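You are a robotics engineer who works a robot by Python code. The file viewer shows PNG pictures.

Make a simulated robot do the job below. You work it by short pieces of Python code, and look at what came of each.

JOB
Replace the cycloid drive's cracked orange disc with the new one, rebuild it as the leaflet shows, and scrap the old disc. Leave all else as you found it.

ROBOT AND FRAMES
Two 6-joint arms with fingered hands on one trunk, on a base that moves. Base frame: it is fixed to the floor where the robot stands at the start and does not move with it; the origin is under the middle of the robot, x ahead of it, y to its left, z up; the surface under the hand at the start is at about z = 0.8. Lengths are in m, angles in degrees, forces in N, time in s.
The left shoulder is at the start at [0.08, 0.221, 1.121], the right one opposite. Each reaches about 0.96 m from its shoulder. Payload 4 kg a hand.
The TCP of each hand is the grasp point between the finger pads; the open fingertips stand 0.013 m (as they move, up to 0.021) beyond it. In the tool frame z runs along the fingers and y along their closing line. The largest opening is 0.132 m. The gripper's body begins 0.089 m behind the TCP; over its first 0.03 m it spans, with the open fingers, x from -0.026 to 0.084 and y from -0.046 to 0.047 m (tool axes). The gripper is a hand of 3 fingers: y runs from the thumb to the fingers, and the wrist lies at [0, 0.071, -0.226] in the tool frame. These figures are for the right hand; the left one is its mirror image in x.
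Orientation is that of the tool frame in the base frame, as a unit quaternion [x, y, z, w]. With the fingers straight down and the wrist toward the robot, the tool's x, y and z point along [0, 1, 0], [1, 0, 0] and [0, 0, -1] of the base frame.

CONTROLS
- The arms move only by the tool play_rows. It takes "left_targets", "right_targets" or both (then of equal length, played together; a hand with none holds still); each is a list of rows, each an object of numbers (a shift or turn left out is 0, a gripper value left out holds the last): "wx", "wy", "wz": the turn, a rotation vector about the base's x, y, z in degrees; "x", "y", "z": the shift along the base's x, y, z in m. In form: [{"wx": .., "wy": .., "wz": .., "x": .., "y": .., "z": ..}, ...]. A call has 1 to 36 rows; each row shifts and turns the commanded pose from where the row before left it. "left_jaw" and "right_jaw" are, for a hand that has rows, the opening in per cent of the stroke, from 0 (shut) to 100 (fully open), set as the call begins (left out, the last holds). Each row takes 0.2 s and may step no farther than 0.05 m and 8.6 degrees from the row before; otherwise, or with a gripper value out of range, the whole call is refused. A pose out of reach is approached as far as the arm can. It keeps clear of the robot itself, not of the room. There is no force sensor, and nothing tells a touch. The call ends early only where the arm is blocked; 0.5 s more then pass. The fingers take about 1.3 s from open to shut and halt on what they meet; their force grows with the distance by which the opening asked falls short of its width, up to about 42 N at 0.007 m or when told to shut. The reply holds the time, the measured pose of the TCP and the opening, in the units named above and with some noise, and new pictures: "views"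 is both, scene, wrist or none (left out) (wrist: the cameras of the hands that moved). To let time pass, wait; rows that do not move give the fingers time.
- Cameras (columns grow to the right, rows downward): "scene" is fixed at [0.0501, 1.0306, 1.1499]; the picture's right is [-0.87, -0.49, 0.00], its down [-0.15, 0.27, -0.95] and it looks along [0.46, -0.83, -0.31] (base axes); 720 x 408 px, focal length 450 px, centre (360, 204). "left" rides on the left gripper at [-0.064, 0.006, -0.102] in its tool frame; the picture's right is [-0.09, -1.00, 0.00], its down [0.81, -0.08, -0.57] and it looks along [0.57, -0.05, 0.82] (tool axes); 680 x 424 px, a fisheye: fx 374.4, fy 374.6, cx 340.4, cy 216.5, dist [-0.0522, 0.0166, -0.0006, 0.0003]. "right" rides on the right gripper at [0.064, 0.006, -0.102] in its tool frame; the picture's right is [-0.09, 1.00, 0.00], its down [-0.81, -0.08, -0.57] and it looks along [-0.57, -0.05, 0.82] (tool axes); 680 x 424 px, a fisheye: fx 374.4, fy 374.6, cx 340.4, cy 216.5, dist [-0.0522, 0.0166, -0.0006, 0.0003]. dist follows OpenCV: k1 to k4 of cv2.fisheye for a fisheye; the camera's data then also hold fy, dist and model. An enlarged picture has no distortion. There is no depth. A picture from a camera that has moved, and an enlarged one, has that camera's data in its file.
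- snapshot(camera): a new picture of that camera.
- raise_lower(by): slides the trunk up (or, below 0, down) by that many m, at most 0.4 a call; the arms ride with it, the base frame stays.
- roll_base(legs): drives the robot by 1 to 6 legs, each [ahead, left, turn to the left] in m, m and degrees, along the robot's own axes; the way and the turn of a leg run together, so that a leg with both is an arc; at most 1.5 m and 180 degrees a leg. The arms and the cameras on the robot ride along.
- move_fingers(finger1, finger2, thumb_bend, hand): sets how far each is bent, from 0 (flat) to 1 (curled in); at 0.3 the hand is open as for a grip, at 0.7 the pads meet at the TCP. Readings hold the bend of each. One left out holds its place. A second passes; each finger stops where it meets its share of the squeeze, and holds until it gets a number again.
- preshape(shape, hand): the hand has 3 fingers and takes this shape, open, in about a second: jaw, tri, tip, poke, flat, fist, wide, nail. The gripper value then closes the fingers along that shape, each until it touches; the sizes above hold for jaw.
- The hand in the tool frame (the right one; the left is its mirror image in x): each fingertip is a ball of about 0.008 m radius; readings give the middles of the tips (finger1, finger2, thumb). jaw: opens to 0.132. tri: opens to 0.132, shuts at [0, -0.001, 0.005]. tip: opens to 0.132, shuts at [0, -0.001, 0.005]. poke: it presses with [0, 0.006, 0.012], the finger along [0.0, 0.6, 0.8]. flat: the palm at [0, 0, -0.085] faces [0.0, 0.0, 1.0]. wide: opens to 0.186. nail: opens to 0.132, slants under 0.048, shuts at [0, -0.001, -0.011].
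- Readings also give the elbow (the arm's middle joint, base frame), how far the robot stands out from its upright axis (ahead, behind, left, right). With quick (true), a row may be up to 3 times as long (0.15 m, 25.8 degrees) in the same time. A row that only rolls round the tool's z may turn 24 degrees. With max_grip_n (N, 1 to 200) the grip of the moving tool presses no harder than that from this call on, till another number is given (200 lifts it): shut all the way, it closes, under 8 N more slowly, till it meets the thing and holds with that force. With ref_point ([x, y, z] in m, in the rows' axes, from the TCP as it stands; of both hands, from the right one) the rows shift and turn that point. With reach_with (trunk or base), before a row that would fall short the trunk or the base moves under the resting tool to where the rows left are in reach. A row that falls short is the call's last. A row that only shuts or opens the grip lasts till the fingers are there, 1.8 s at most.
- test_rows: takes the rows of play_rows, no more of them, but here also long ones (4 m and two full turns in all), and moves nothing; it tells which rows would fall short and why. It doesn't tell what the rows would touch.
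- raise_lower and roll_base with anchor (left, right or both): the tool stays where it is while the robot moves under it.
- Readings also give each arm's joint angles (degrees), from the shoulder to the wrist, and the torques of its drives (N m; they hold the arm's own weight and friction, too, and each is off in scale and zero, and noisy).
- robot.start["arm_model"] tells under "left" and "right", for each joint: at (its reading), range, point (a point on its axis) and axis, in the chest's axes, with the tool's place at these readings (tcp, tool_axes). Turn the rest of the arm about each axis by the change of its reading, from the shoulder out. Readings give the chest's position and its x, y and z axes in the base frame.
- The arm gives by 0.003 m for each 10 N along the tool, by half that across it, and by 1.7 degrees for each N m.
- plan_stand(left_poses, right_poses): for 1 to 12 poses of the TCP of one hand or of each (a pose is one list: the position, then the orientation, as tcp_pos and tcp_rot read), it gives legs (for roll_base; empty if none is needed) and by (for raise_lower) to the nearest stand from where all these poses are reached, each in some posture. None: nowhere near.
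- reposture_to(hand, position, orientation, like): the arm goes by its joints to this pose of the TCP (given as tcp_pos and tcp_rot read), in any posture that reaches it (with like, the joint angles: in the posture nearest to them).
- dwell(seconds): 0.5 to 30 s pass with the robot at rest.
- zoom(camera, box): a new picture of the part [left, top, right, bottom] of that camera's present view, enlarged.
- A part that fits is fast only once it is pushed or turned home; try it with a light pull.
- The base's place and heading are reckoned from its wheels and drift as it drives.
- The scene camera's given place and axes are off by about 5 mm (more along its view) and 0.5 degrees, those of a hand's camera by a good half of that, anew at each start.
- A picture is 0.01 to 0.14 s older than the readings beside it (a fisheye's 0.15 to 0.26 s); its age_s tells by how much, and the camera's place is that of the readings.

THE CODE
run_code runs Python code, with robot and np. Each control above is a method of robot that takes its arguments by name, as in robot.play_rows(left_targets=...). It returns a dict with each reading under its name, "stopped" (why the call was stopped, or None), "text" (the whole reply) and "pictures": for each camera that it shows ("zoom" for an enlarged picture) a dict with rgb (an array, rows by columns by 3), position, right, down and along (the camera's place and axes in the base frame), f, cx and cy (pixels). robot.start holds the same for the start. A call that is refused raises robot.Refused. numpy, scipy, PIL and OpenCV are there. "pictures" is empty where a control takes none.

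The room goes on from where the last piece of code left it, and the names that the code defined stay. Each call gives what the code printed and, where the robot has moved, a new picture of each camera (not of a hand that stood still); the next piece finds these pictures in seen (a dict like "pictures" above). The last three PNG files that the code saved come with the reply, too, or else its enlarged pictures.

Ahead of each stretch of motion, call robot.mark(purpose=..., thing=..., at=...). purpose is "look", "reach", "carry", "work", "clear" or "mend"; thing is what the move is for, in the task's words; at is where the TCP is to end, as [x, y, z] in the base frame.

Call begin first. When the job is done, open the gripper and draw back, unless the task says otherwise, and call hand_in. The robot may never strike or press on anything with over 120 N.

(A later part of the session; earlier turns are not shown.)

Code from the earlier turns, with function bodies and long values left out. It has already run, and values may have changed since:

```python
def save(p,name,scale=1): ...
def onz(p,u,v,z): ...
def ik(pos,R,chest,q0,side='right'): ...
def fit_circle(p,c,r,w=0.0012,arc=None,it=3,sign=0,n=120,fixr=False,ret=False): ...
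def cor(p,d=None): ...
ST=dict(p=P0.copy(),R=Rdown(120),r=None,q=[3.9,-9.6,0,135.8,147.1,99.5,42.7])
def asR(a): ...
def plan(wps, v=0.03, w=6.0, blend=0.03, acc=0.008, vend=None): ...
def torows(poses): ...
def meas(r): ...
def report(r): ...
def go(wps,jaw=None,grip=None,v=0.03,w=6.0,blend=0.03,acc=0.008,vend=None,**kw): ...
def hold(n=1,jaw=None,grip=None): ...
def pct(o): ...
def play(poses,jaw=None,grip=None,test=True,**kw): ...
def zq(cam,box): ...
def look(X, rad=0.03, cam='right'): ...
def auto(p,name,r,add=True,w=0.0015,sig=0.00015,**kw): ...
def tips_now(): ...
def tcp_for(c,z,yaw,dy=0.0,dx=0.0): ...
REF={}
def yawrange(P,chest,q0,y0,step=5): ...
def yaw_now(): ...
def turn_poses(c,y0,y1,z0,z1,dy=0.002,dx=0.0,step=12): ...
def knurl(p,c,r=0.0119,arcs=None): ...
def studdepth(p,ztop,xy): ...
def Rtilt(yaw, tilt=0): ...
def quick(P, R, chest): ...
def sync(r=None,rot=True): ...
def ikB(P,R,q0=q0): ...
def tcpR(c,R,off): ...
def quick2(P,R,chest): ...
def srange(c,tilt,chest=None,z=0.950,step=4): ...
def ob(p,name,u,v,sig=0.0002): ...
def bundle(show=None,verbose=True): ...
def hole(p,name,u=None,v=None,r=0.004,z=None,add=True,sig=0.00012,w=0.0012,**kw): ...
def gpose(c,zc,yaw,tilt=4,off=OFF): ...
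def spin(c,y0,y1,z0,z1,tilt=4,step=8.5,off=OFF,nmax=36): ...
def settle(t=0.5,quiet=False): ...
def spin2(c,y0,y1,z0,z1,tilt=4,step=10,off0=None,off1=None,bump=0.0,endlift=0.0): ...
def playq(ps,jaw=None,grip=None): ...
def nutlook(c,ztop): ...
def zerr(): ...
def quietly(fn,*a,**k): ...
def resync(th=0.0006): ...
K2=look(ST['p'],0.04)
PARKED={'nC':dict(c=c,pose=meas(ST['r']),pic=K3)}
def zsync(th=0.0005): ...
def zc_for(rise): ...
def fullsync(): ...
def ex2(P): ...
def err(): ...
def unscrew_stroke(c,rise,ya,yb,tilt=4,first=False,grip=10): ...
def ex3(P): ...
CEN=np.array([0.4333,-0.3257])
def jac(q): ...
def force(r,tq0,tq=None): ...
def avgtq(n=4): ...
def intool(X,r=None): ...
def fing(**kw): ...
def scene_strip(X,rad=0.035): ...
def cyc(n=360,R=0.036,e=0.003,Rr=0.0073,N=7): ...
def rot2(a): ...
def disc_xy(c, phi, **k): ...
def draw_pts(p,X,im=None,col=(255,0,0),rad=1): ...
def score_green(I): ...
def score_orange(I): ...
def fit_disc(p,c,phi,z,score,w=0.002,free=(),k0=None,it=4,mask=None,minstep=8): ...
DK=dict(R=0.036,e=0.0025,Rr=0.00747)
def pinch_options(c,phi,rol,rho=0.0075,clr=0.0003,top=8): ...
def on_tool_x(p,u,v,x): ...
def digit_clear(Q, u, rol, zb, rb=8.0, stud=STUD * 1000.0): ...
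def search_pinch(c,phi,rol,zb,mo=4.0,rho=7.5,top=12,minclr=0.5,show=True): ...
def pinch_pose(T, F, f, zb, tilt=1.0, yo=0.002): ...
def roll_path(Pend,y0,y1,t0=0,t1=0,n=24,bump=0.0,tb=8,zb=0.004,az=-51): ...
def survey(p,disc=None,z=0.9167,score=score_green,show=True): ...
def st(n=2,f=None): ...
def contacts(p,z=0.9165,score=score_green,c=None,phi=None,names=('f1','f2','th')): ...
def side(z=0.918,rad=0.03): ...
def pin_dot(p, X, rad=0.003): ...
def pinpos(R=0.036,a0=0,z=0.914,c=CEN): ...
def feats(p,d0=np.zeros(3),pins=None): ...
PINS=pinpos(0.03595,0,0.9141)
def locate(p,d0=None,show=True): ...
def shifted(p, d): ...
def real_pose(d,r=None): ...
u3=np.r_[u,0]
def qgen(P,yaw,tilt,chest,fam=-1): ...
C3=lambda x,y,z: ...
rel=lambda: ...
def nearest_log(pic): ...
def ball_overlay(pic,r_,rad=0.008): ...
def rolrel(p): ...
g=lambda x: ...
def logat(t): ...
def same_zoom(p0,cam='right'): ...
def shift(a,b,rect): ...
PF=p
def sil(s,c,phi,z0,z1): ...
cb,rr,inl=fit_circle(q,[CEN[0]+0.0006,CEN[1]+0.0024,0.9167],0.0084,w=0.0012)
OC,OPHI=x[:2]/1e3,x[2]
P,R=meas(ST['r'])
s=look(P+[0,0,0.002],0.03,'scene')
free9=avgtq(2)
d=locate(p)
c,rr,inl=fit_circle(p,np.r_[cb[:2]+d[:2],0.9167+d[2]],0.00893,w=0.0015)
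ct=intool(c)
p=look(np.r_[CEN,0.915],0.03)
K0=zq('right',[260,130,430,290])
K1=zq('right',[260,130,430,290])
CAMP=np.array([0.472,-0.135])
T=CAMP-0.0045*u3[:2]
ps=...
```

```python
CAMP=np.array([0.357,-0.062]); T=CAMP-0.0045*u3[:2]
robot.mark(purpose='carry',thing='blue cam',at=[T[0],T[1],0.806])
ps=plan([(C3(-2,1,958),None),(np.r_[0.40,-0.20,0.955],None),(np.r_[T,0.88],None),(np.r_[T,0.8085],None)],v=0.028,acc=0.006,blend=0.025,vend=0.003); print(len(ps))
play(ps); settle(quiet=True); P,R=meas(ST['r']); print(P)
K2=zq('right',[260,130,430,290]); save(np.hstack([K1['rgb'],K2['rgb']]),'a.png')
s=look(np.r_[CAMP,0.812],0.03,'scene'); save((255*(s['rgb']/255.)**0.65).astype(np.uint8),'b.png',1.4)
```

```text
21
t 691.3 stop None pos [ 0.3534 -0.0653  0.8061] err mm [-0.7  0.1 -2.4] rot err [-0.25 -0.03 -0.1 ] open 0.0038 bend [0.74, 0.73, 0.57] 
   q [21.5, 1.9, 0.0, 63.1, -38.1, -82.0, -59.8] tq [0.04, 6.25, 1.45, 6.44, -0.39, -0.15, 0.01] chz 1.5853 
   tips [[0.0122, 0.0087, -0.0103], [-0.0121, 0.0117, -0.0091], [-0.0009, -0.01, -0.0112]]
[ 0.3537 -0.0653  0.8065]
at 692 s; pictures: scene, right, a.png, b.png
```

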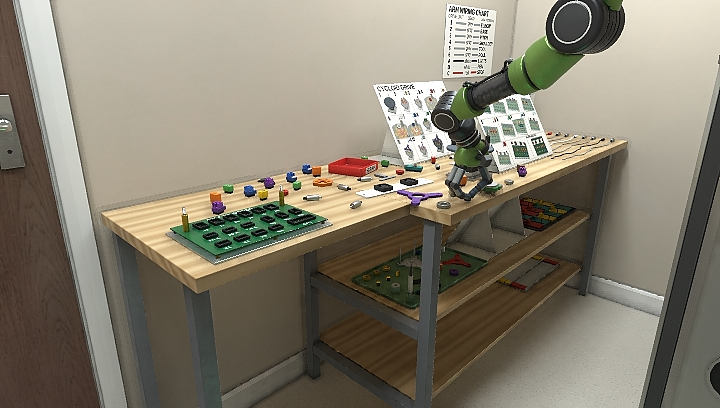

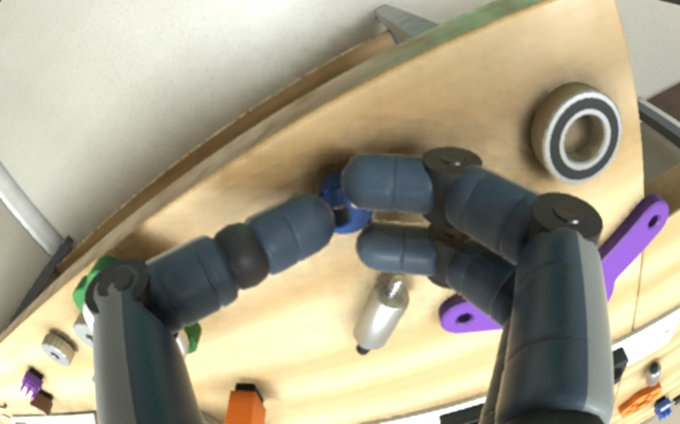

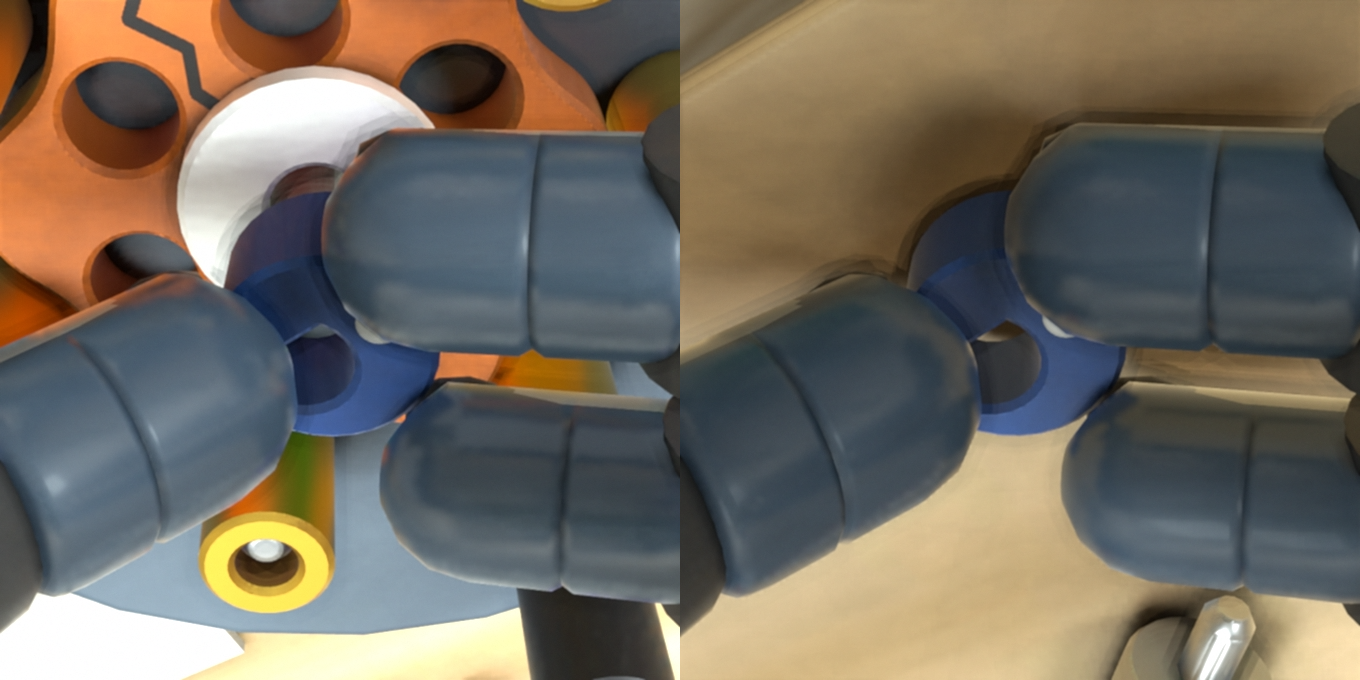

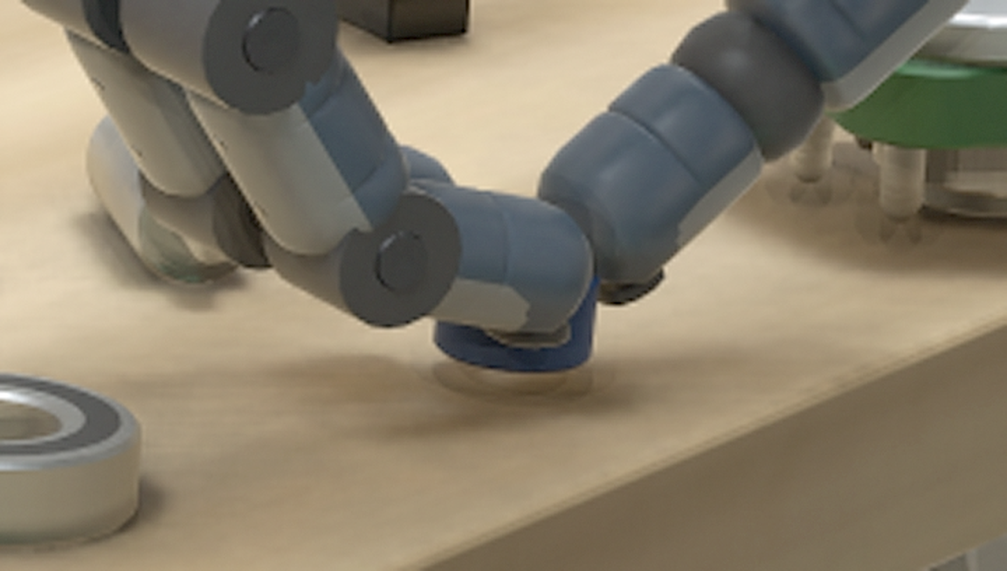

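```python
go([(ST['p']+[0,0,-0.002],None)],v=0.002,acc=0.002)
robot.mark(purpose='clear',thing='blue cam',at=[0.356,-0.065,0.86])
ps=[(ST['p'].copy(),ST['R'])]*2+plan([(ST['p']+[0.002,0,0.05],None)],v=0.015,acc=0.005)
play(ps,jaw=pct(0.022)); settle(quiet=True)
p=look(np.r_[CAMP,0.812],0.03); save(p,'a.png')
c,rr,inl=fit_circle(p,np.r_[CAMP,0.8118],0.0089,w=0.003,it=5); print('cam',c,rr,inl); PARKED['cam']=dict(c=c,pic=p)
ch=np.array(ST['r']['chest position']); print(ch)
def feas(P,yaw,dz,tilt=0):
    q,e=qgen(P,yaw,tilt,ch+[0,0,dz]); return q,e
pts={'drive .897':[CEN[0],CEN[1],0.897],'drive .955':[CEN[0],CEN[1],0.955],'p1 .955':[0.50,-0.30,0.955],'p2 .93':[0.58,-0.27,0.93],'p3 .90':[0.68,-0.23,0.90],'tray .87':[0.775,-0.19,0.87],'tray .81':[0.775,-0.19,0.808],'new .86':[0.774,-0.017,0.86],'new .805':[0.774,-0.017,0.805]}
for k,P in pts.items():
    print(k)
    for yaw in (-105,-130,-155,-180):
        okz=[dz for dz in np.arange(0,-0.52,-0.03) if (lambda a:a[1]<3e-4 and a[0][3]>18 and a[0][5]>-114)(feas(P,yaw,dz))]
        print('   ',yaw,(round(max(okz),2),round(min(okz),2)) if okz else None,end='')
    print()
```

```text
t 692.4 stop None pos [ 0.3531 -0.0644  0.8046] err mm [-1.   1.  -1.9] rot err [-0.25 -0.03 -0.1 ] open 0.0038 bend [0.74, 0.73, 0.57] 
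   q [21.6, 1.8, 0.0, 63.0, -38.1, -81.9, -59.8] tq [0.1, 6.73, 1.33, 5.96, -0.54, 0.03, 0.1] chz 1.5853 
   tips [[0.0122, 0.0087, -0.0103], [-0.0121, 0.0117, -0.0091], [-0.0009, -0.01, -0.0112]]
t 695.3 stop None pos [ 0.3546 -0.0653  0.8561] err mm [-1.5  0.1 -0.4] rot err [-0.29 -0.14 -0.1 ] open 0.0216 bend [0.69, 0.69, 0.48] 
   q [21.5, -1.9, 0.0, 76.5, -37.6, -89.6, -65.6] tq [0.05, 4.88, 1.57, 7.46, -0.48, -0.14, 0.06] chz 1.5853 
   tips [[0.0113, 0.0193, -0.0101], [-0.0127, 0.0191, -0.0097], [0.0, -0.02, -0.0124]]
cam [ 0.3556 -0.0652  0.8118] 0.00884408741209958 1.0
[0.0039 0.3393 1.5853]
drive .897
    -105 (-0.09, -0.15)    -130 (-0.06, -0.21)    -155 (-0.03, -0.36)    -180 (0.0, -0.45)
drive .955
    -105 (-0.03, -0.09)    -130 (0.0, -0.15)    -155 (0.0, -0.3)    -180 (0.0, -0.39)
p1 .955
    -105 (-0.06, -0.12)    -130 (-0.03, -0.21)    -155 (0.0, -0.36)    -180 (0.0, -0.45)
p2 .93
    -105 (-0.15, -0.21)    -130 (-0.09, -0.33)    -155 (-0.06, -0.48)    -180 (-0.03, -0.51)
p3 .90
    -105 (-0.39, -0.45)    -130 (-0.24, -0.51)    -155 (-0.18, -0.51)    -180 (-0.12, -0.51)
tray .87
    -105 None    -130 None    -155 (-0.42, -0.51)    -180 (-0.33, -0.51)
tray .81
    -105 None    -130 None    -155 (-0.48, -0.51)    -180 (-0.39, -0.51)
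new .86
    -105 (-0.36, -0.51)    -130 (-0.27, -0.51)    -155 (-0.21, -0.51)    -180 (-0.18, -0.51)
new .805
    -105 (-0.42, -0.51)    -130 (-0.33, -0.51)    -155 (-0.27, -0.51)    -180 (-0.24, -0.51)
at 696 s; pictures: scene, right, a.png
```

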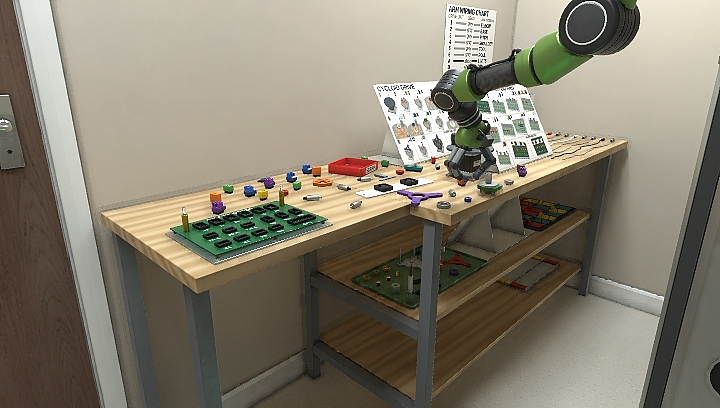

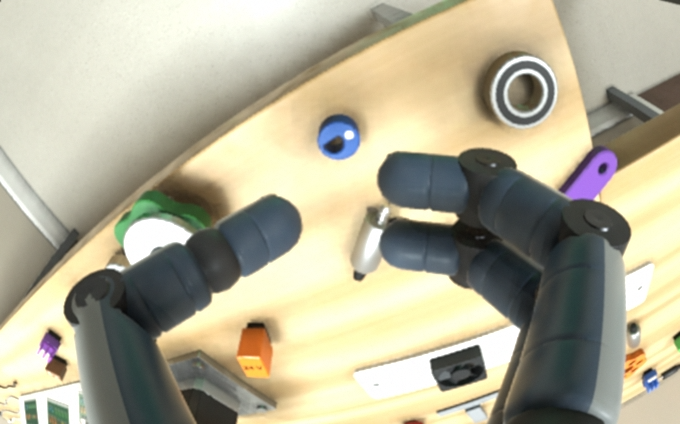

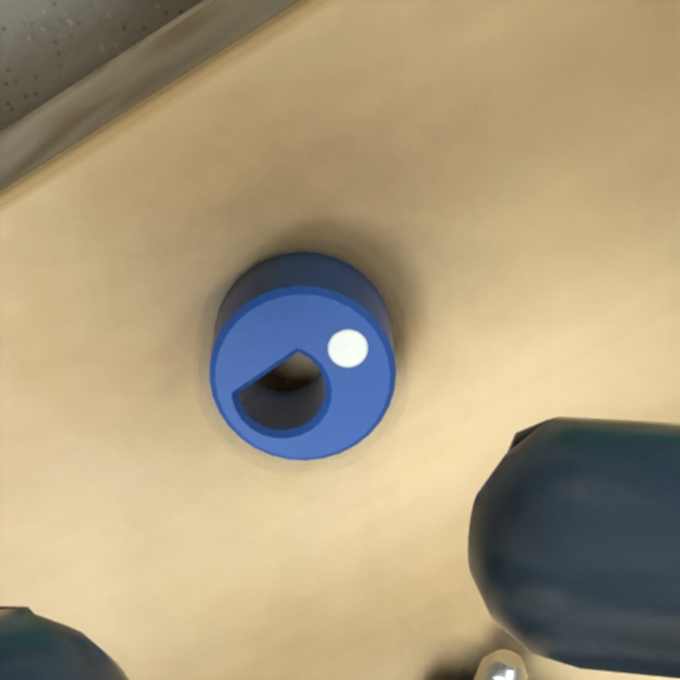

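```python
YO=-104.9; uO=np.array([np.cos(np.radians(YO)),np.sin(np.radians(YO)),0])
def chk(ps,dz=0,step=2):
    ch_=np.array(ST['r']['chest position'])+[0,0,dz]; q=np.array(ST['r']['right_joint angles']); out=[]
    for P,R in ps:
        q,e=ik(P,R,ch_,q); out.append((int(q[3]),int(q[5]),round(e*1e3,1)))
    return out[::step]+[out[-1]]
Pend=np.r_[CEN+0.0035*uO[:2],1.043]
wps=[(np.array([0.375,-0.14,0.905]),Rtilt(-10,0)),(np.array([0.405,-0.235,0.975]),Rtilt(-70,0)),(Pend,Rtilt(YO,0))]
ps=plan(wps,v=0.035,w=8.3,acc=0.010,blend=0.03); print(len(ps),chk(ps))
print(robot.test_rows(right_targets=torows(ps))['text'][:300])
```

```text
22 [(76, -90, 0.0), (74, -95, 0.0), (71, -103, 0.0), (69, -110, 0.0), (65, -114, 3.0), (61, -114, 20.1), (52, -114, 29.4), (41, -114, 29.2), (42, -114, 22.4), (46, -114, 7.6), (46, -113, 0.0), (45, -112, 0.0)]
right hand would fall short: row 10, 11, 12, 13, 14, 15, 16, 17, 18, 19, 20, 21 (row 10: joint 5 at its end (1 is at the shoulder); short by 0.017 m and 8.0 degrees; another posture of the arm reaches the last pose; with reach_with the robot looks for a place from which the rows are in reach)
right
at 696 s; pictures: scene
```

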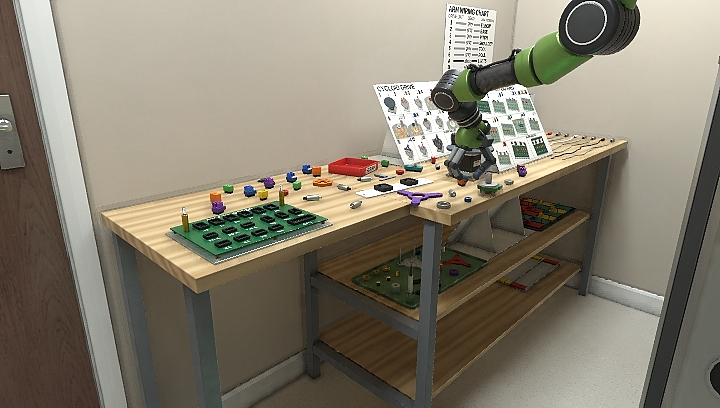

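```python
wps=[(np.array([0.385,-0.10,0.878]),Rtilt(-15,5)),(np.array([0.405,-0.16,0.905]),Rtilt(-75,6)),(np.array([0.41,-0.22,0.965]),Rtilt(-103,3)),(Pend,Rtilt(YO,0))]
ps=plan(wps,v=0.035,w=8.3,acc=0.010,blend=0.025); print(len(ps),chk(ps))
t=robot.test_rows(right_targets=torows(ps))['text']; print(t[:200])
print([ (P.round(3).tolist(),round(float(np.degrees(np.arctan2(R[1,1],R[0,1]))))) for P,R in ps[::2]])
```

```text
26 [(76, -90, 0.0), (74, -94, 0.0), (72, -101, 0.0), (70, -106, 0.0), (68, -109, 0.0), (66, -112, 0.0), (65, -112, 0.0), (64, -111, 0.0), (64, -109, 0.0), (66, -110, 0.0), (65, -110, 0.0), (55, -112, 0.0), (47, -112, 0.0), (45, -112, 0.0)]
every row is in reach
right fingertips at the last pose, as now bent (base frame): [[0.439, -0.351, 1.052], [0.416, -0.345, 1.052], [0.437, -0.31, 1.054]]
[([0.357, -0.066, 0.857], 48), ([0.361, -0.072, 0.86], 38), ([0.369, -0.08, 0.866], 22), ([0.376, -0.089, 0.871], 6), ([0.383, -0.098, 0.877], -11), ([0.389, -0.112, 0.883], -27), ([0.394, -0.128, 0.891], -43), ([0.4, -0.144, 0.898], -59), ([0.405, -0.162, 0.908], -75), ([0.408, -0.195, 0.94], -91), ([0.413, -0.235, 0.975], -103), ([0.424, -0.289, 1.015], -104), ([0.431, -0.324, 1.039], -105)]
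at 696 s; pictures: scene
```

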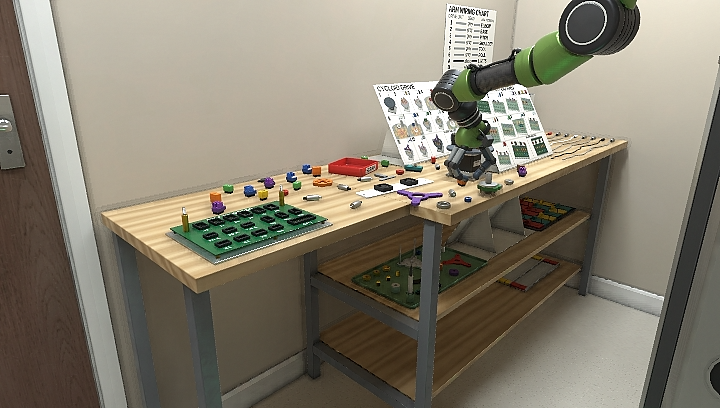

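```python
s=cor(robot.snapshot(camera='scene')['pictures']['scene'])
print('bottom',onz(s,501,171,0.803),onz(s,552,155,0.803))
z=cor(zq('scene',[430,60,570,180])); save(z,'b.png',1.3)
pp=REF['flange_seated']['pic'] if 'pic' in REF['flange_seated'] else None
print([k for k in REF], PF['position'])
```

```text
bottom [ 0.3557 -0.439   0.803 ] [ 0.2461 -0.803   0.803 ]
['nA', 'spider', 'flange', 'bearing', 'bearing_held', 'flange_seated', 'cam_seated'] [ 0.3738 -0.299   1.0376]
at 696 s; pictures: b.png
```

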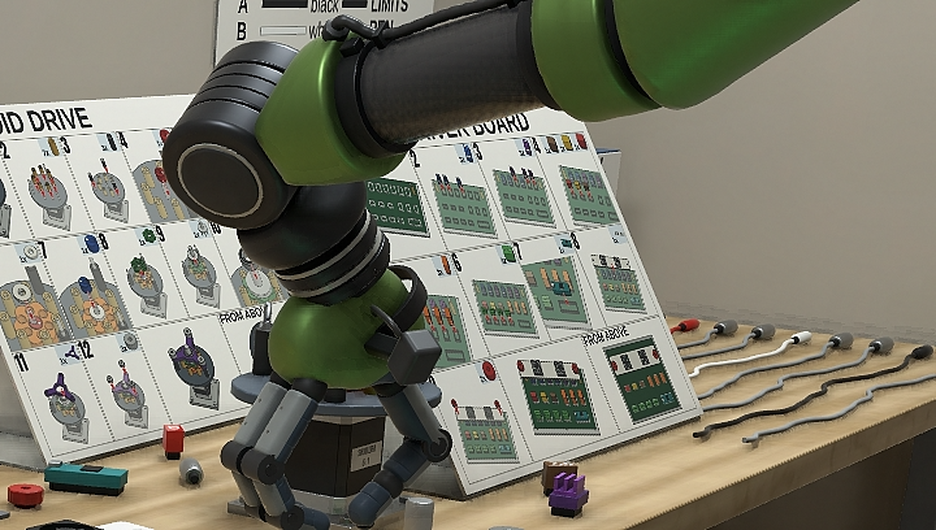

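```python
robot.mark(purpose='reach',thing='cracked orange disc',at=[Pend[0],Pend[1],0.897])
wps[2]=(np.array([0.41,-0.208,0.965]),Rtilt(-103,3))
ps=plan(wps,v=0.035,w=8.3,acc=0.010,blend=0.025)
play(ps,jaw=pct(0.0495),grip=6)
def trunk(by,**k):
    r=robot.raise_lower(by=by,**k)
    if 'anchor' not in k: ST['p']=ST['p']+[0,0,by]
    report(r); return r
trunk(-0.095); settle(quiet=True); print(rel(),ST['r']['right_opening'],ST['r']['right_fingertips'],ST['r']['chest position'])
p=look(np.r_[CEN,0.905],0.07); d=locate(p); save(p,'a.png',1.3); q=shifted(p,d); PO=p
x,n,inl,E,B=fit_disc(q,OC,OPHI,0.9037,score_orange,w=0.002,k0=DK); print('orange',(x[:2]-CEN*1e3).round(2),x[2].round(1),n,inl)
save(side(0.935,0.035),'b.png',1.4)
```

```text
t 701.5 stop None pos [ 0.4314 -0.3317  1.041 ] err mm [-1.  -2.6 -2. ] rot err [-0.07  0.36  0.2 ] open 0.0496 bend [0.58, 0.59, 0.48] 
   q [56.8, 41.1, 0.0, 45.4, 30.7, -112.7, 53.1] tq [0.08, 18.28, 1.46, 7.46, 0.37, -0.1, 0.06] chz 1.5861 
   tips [[0.0116, 0.0318, -0.0103], [-0.0117, 0.0321, -0.01], [0.0008, -0.0334, -0.0109]]
t 703.3 stop None pos [ 0.4324 -0.3311  0.9477] err mm [-0.  -2.  -0.3] rot err [-0.07  0.36  0.2 ] open 0.0496 bend [0.58, 0.59, 0.48] 
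   q [56.8, 41.2, 0.0, 45.3, 30.7, -112.6, 53.1] tq [-0.06, 18.03, 1.49, 7.15, 0.33, -0.03, 0.0] chz 1.4898 
   tips [[0.0116, 0.0318, -0.0103], [-0.0117, 0.0321, -0.01], [0.0008, -0.0334, -0.0109]]
[ -1.4  -5.8 945.5] 0.0496 [[0.0116, 0.0318, -0.0103], [-0.0117, 0.0321, -0.01], [0.0008, -0.0334, -0.0109]] [0.0032, 0.3373, 1.4897]
locate [-0.28  0.3   0.03] ['p0', 'p1', 'p2', 'p3', 'p4', 'p5', 'p6', 's1', 's2'] rms 0.08
orange [ 0.02 -2.58] 78.2 305 0.6196721311475409
at 704 s; pictures: scene, right, left, a.png, b.png
```

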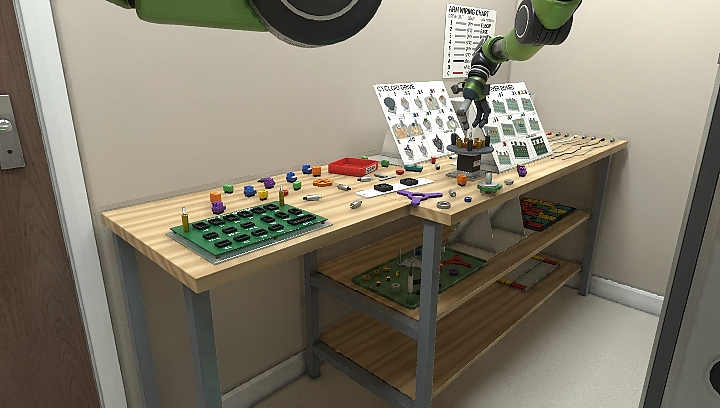

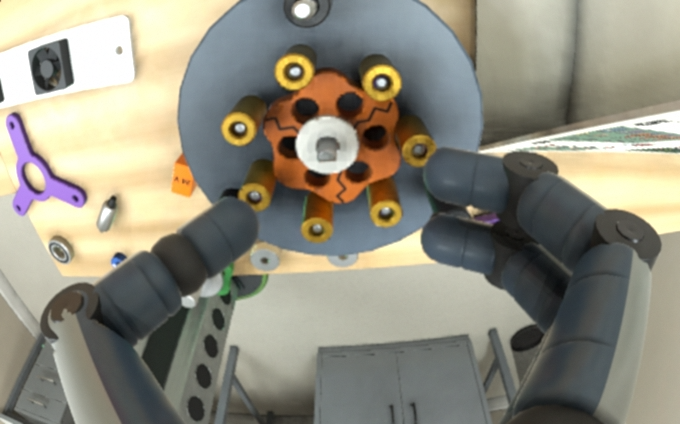

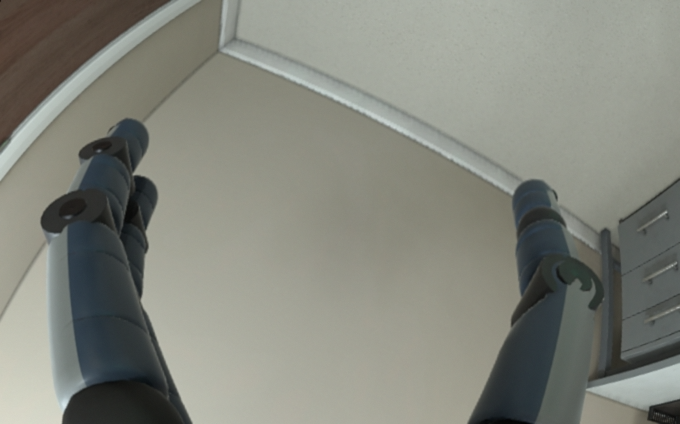

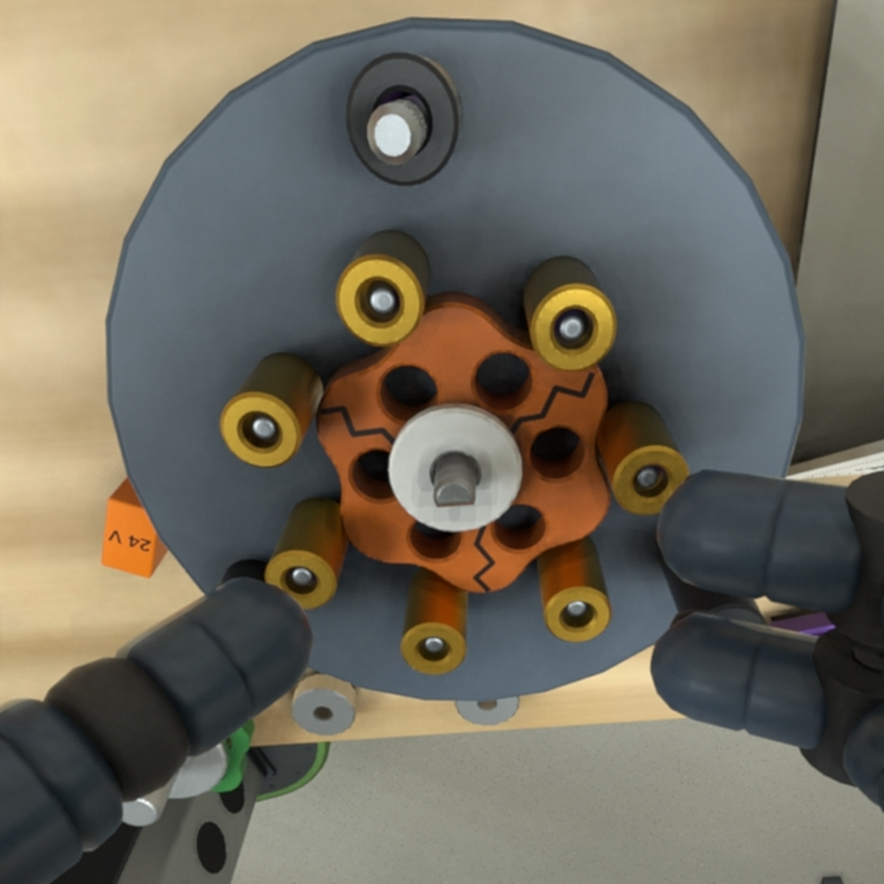

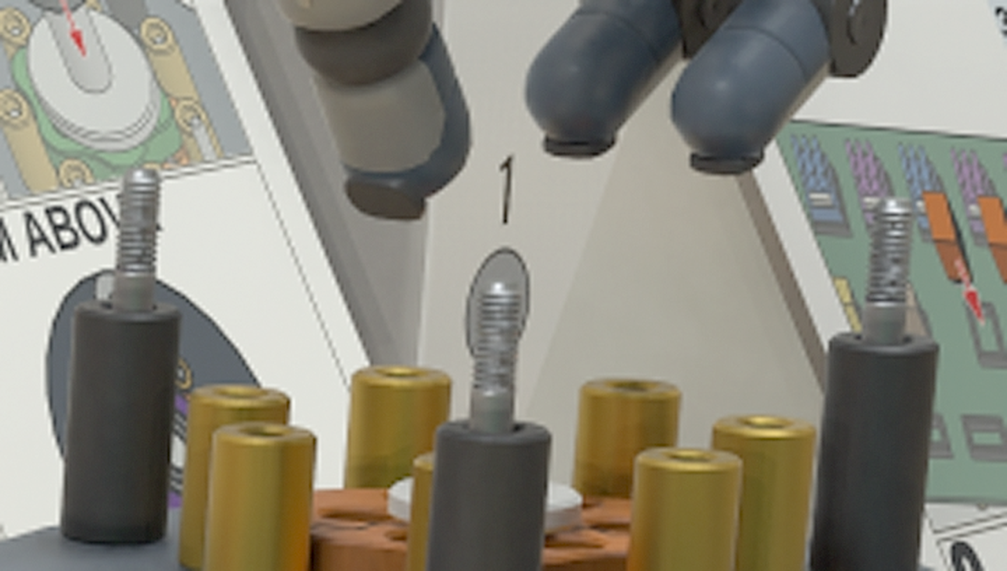

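```python
freeO=avgtq(2)
go([(C3(-0.9,-3.0,917.5),None)],v=0.008,acc=0.004,vend=0.003); settle(quiet=True); print(rel(),force(ST['r'],freeO)[0])
p=look(np.r_[CEN,0.908],0.06); d=locate(p); save(ball_overlay(p,ST['r']),'a.png',1.3)
print('drive centre in tool',intool(np.r_[CEN,0.9037]+d),'pin6',intool(PINS[6]+d))
save(side(0.915,0.03),'b.png',1.4)
```

```text
t 707.1 stop None pos [ 0.4326 -0.3303  0.918 ] err mm [ 0.2 -1.6  0.5] rot err [-0.07  0.36  0.2 ] open 0.0496 bend [0.58, 0.59, 0.48] 
   q [56.7, 43.0, 0.0, 36.9, 29.6, -106.9, 49.6] tq [-0.44, 18.07, 1.52, 6.35, 0.46, -0.05, 0.05] chz 1.4897 
   tips [[0.0116, 0.0318, -0.0103], [-0.0117, 0.0321, -0.01], [0.0008, -0.0334, -0.0109]]
[ -1.8  -4.6 918.2] [ 0.3  0.1 -0.6]
locate [0.82 0.2  1.2 ] ['p0', 'p3', 'p4', 'p5', 's0', 's1'] rms 0.14
drive centre in tool [ 1.4 -5.3 13.3] pin6 [ 1.1 30.6  3. ]
at 708 s; pictures: scene, right, a.png, b.png
```

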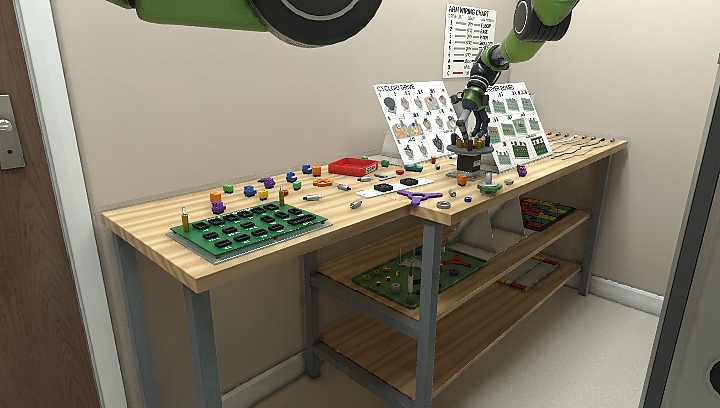

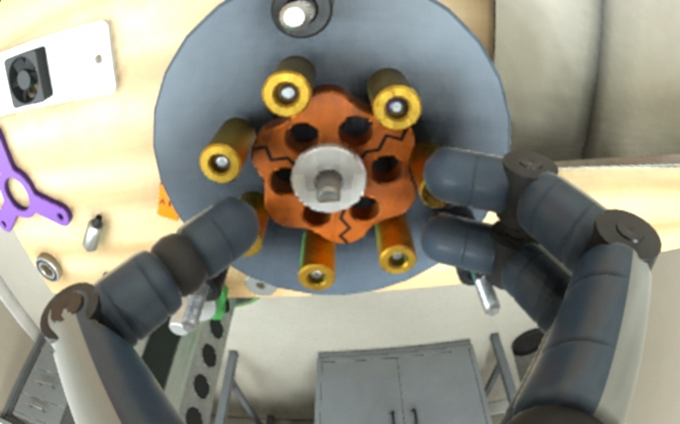

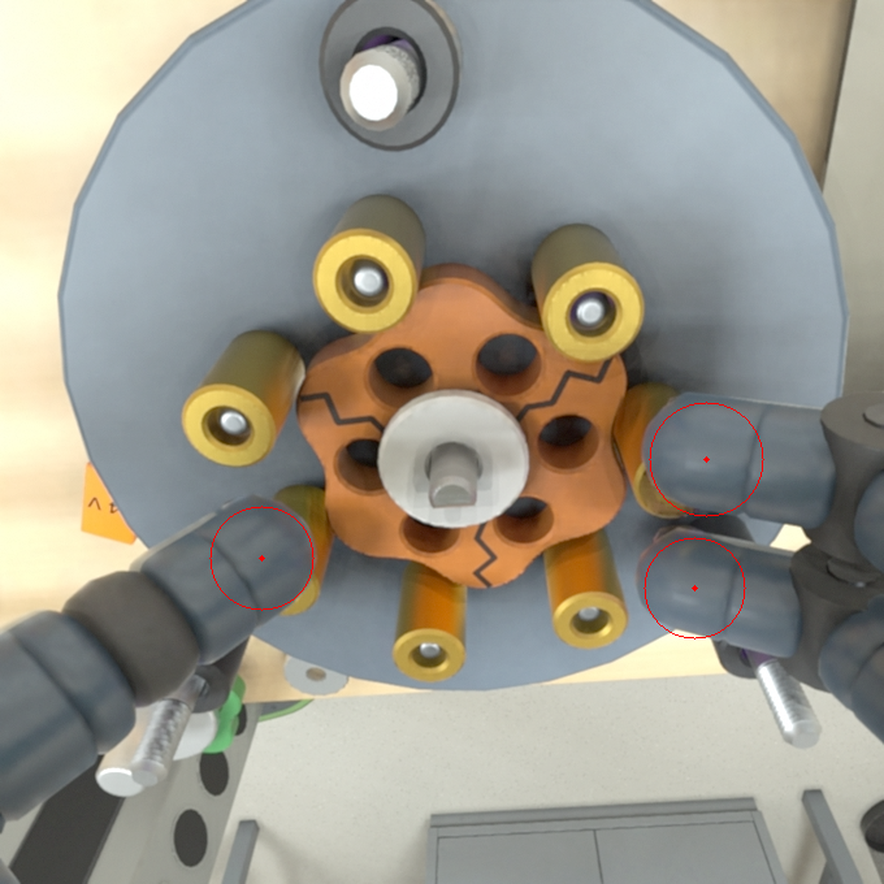

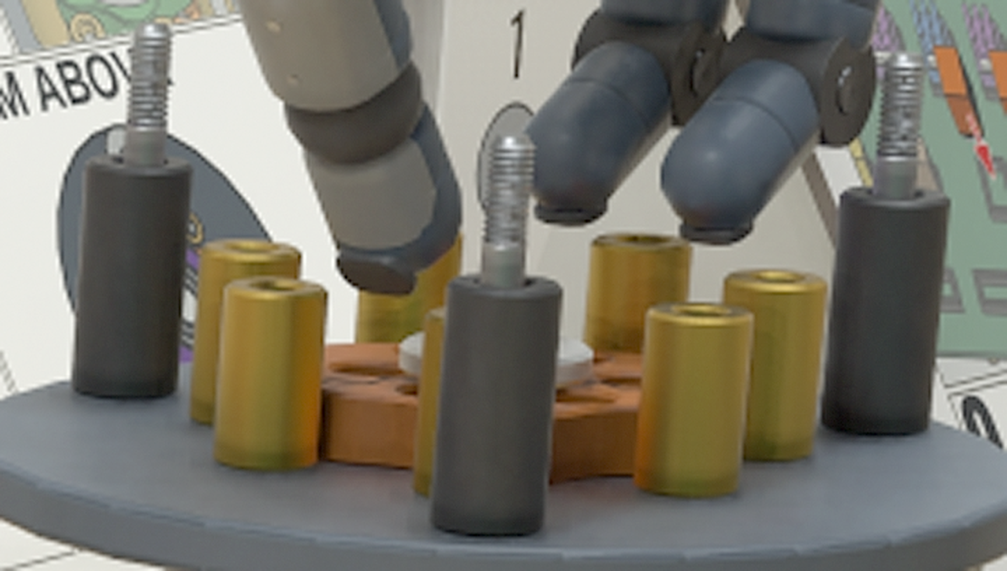

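```python
go([(C3(0.0,-2.0,914),None),(C3(0.0,-2.0,897.0),None)],v=0.004,acc=0.002,blend=0.002); settle(quiet=True); print(rel(),force(ST['r'],freeO)[0],ST['r']['right_fingertips'])
p=look(np.r_[CEN,0.905],0.06); d=locate(p); save(ball_overlay(p,ST['r']),'a.png',1.3)
print('drive centre in tool',intool(np.r_[CEN,0.9037]+d),'pin6',intool(PINS[6]+d))
save(side(0.912,0.03),'b.png',1.4)
```

```text
t 709.6 stop None pos [ 0.4316 -0.3322  0.9079] err mm [-1.7 -4.5 10.9] rot err [-1.66  0.56 -0.61] open 0.0486 bend [0.6, 0.61, 0.48] 
   q [56.3, 45.1, 0.0, 30.9, 28.4, -102.1, 48.5] tq [-3.25, 7.21, 1.57, 0.91, 1.0, 2.27, -1.12] chz 1.4908 
   tips [[0.0119, 0.0305, -0.0107], [-0.0121, 0.0312, -0.0129], [0.0008, -0.0334, -0.0109]]
[ -0.4  -5.9 910.9] [-10.8   2.7  30.4] [[0.0123, 0.0318, -0.0102], [-0.012, 0.0301, -0.0103], [0.0008, -0.0334, -0.0109]]
locate [-0.98  0.86  0.06] ['p0', 'p2', 'p4', 'p5', 's0', 's1'] rms 0.10
drive centre in tool [-2.3 -6.6  6.9] pin6 [-2.  29.7 -2.3]
at 710 s; pictures: scene, right, left, a.png, b.png
```

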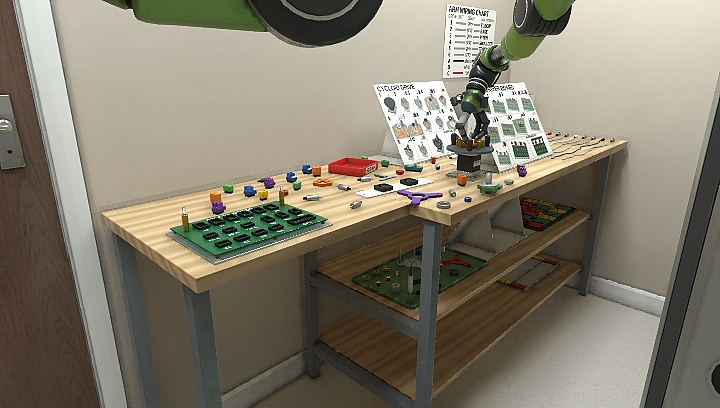

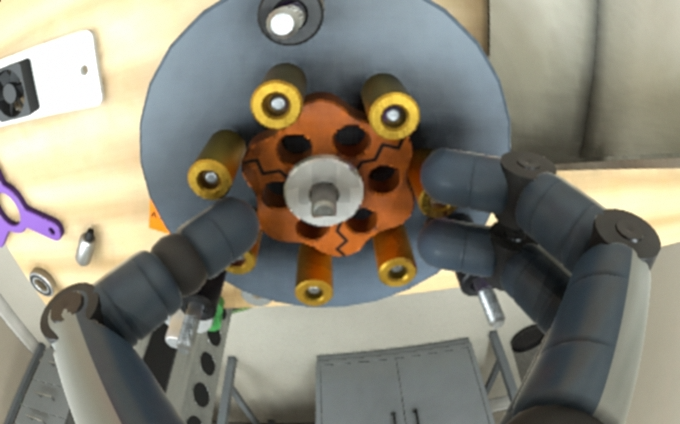

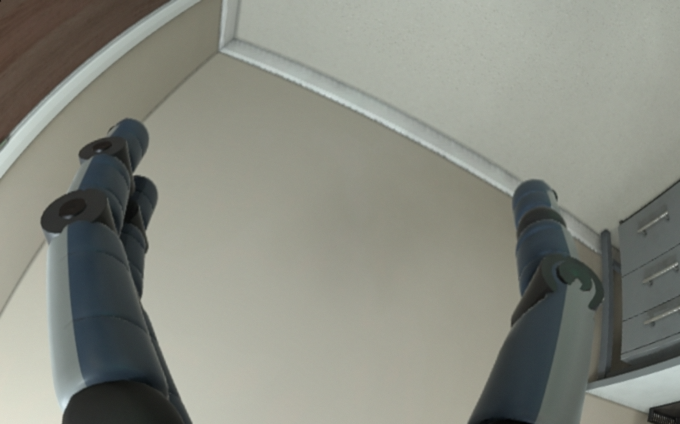

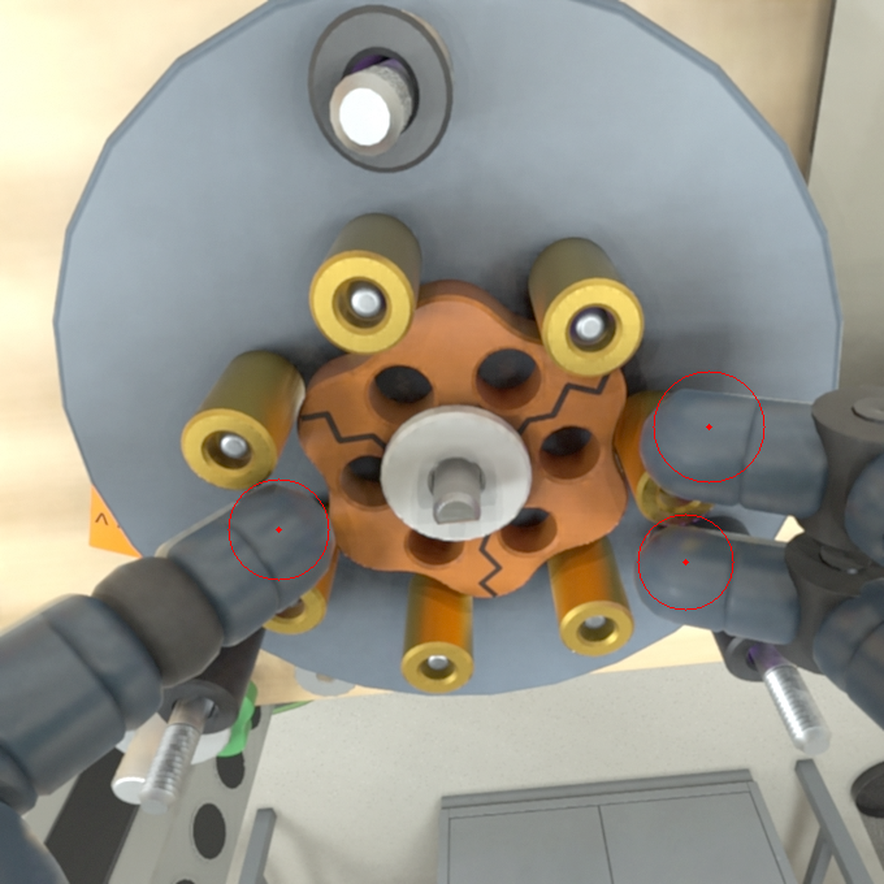

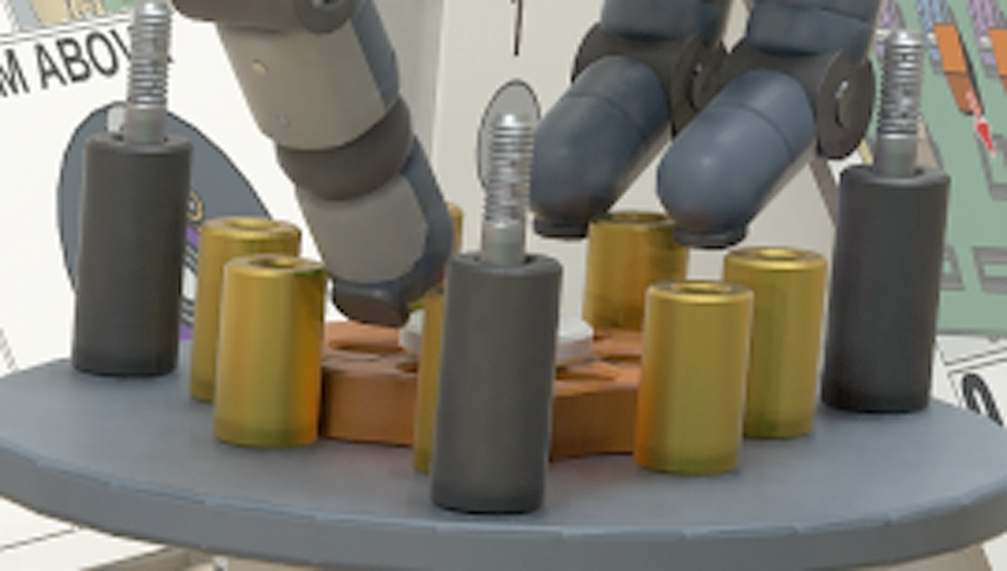

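```python
robot.mark(purpose='mend',thing='cracked orange disc',at=C3(-1.5,-2,897).tolist())
go([(C3(-1.7,-0.3,905.0),None)],v=0.003,acc=0.002); settle(quiet=True); print(rel(),force(ST['r'],freeO)[0],ST['r']['right_fingertips'])
p=look(np.r_[CEN,0.905],0.06); d=locate(p); save(ball_overlay(p,ST['r']),'a.png',1.3)
print('drive centre in tool',intool(np.r_[CEN,0.9037]+d),'pin6',intool(PINS[6]+d))
save(side(0.912,0.03),'b.png',1.4)
```

```text
t 711.5 stop None pos [ 0.4318 -0.3268  0.9123] err mm [ 0.2 -0.8  7.3] rot err [-1.18  0.73 -0.27] open 0.0505 bend [0.56, 0.56, 0.48] 
   q [56.3, 42.7, 0.0, 36.4, 29.0, -105.3, 49.7] tq [1.05, 12.77, 1.53, 3.38, -0.09, 0.92, -0.2] chz 1.4909 
   tips [[0.0115, 0.0363, -0.0096], [-0.0116, 0.0357, -0.0077], [0.0008, -0.0334, -0.0109]]
[ -0.6  -2.9 912.3] [-1.1  0.3 12.7] [[0.0124, 0.0358, -0.0096], [-0.0118, 0.035, -0.0083], [0.0008, -0.0334, -0.0109]]
locate [-0.18 -0.71  1.26] ['p0', 'p2', 'p4', 'p5', 's1'] rms 0.25
drive centre in tool [-0.1 -2.4  7.3] pin6 [-0.2 33.8 -2.4]
at 712 s; pictures: scene, right, a.png, b.png
```

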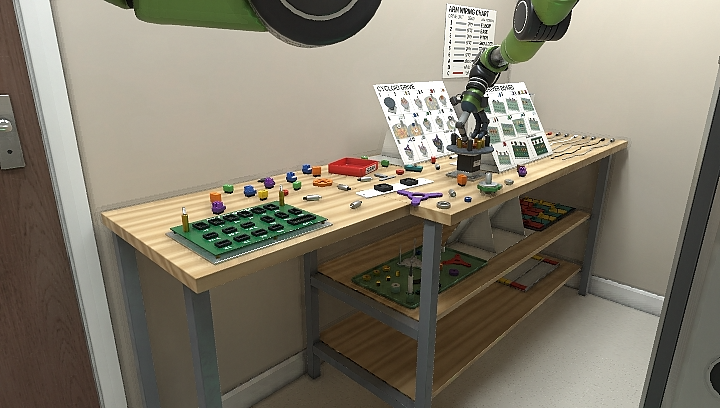

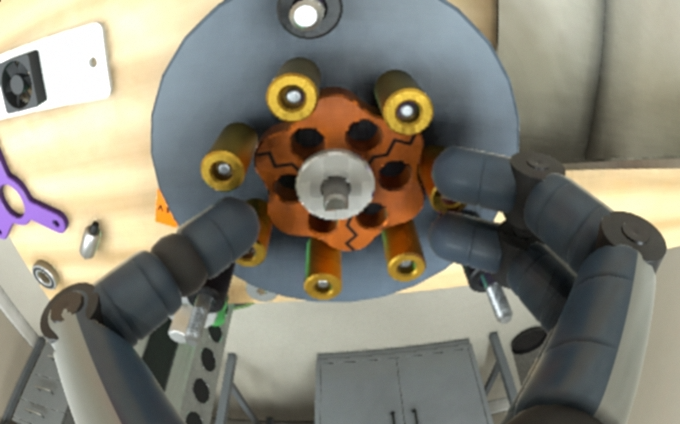

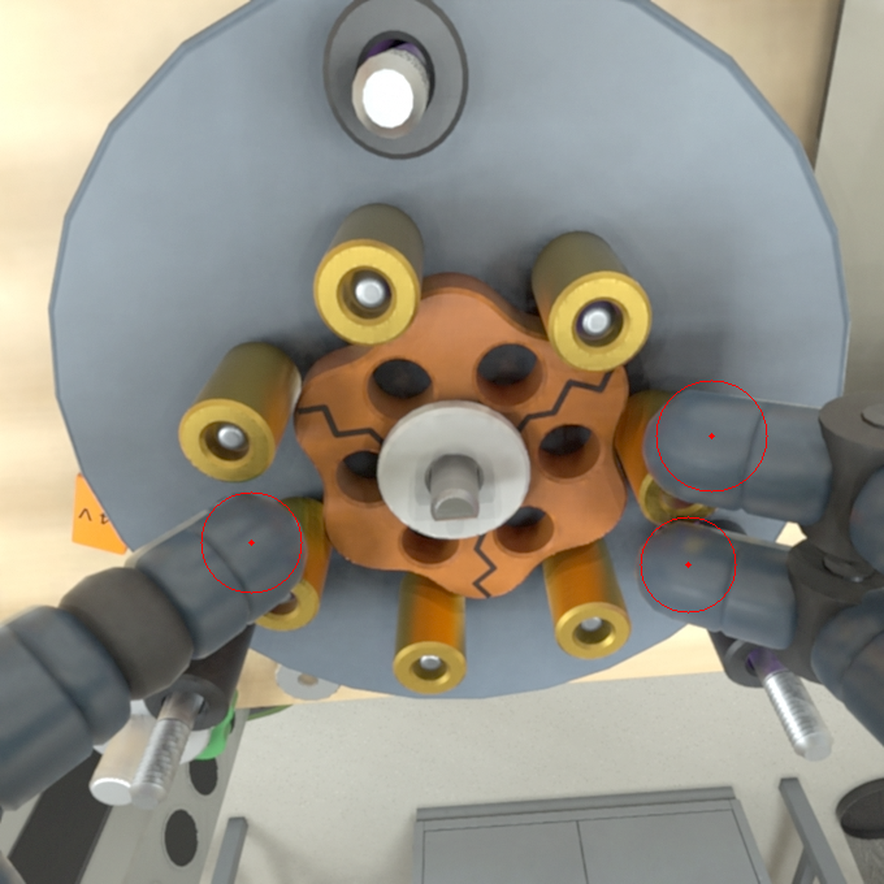

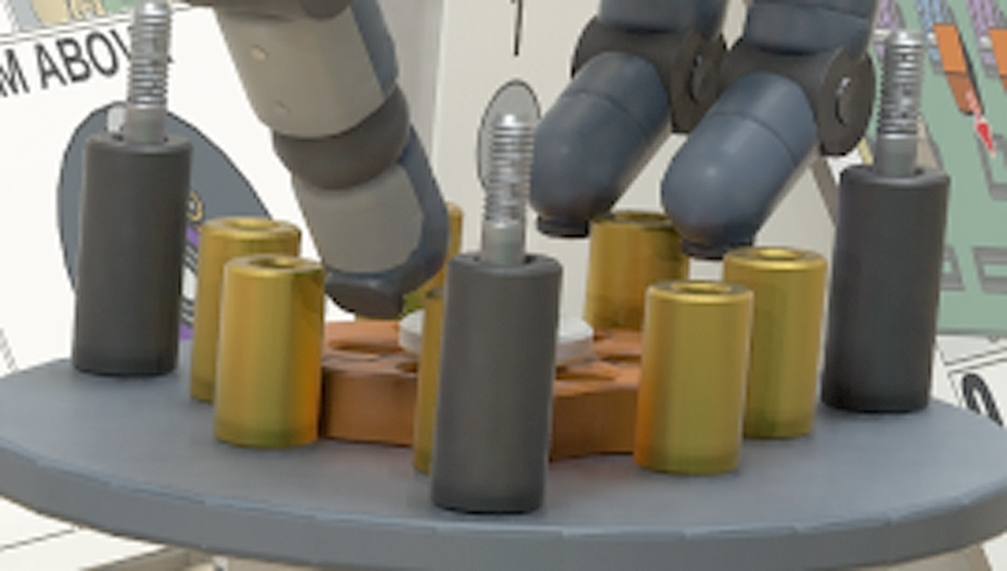

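```python
import inspect
p=robot.snapshot(camera='right')['pictures']['right']; save(p,'a_right.png',2)
s=robot.snapshot(camera='scene')['pictures']['scene']; save(s,'a_scene.png',2)
z=side(0.918,0.07)
```

```text
at 712 s; pictures: a_right.png, a_scene.png
```

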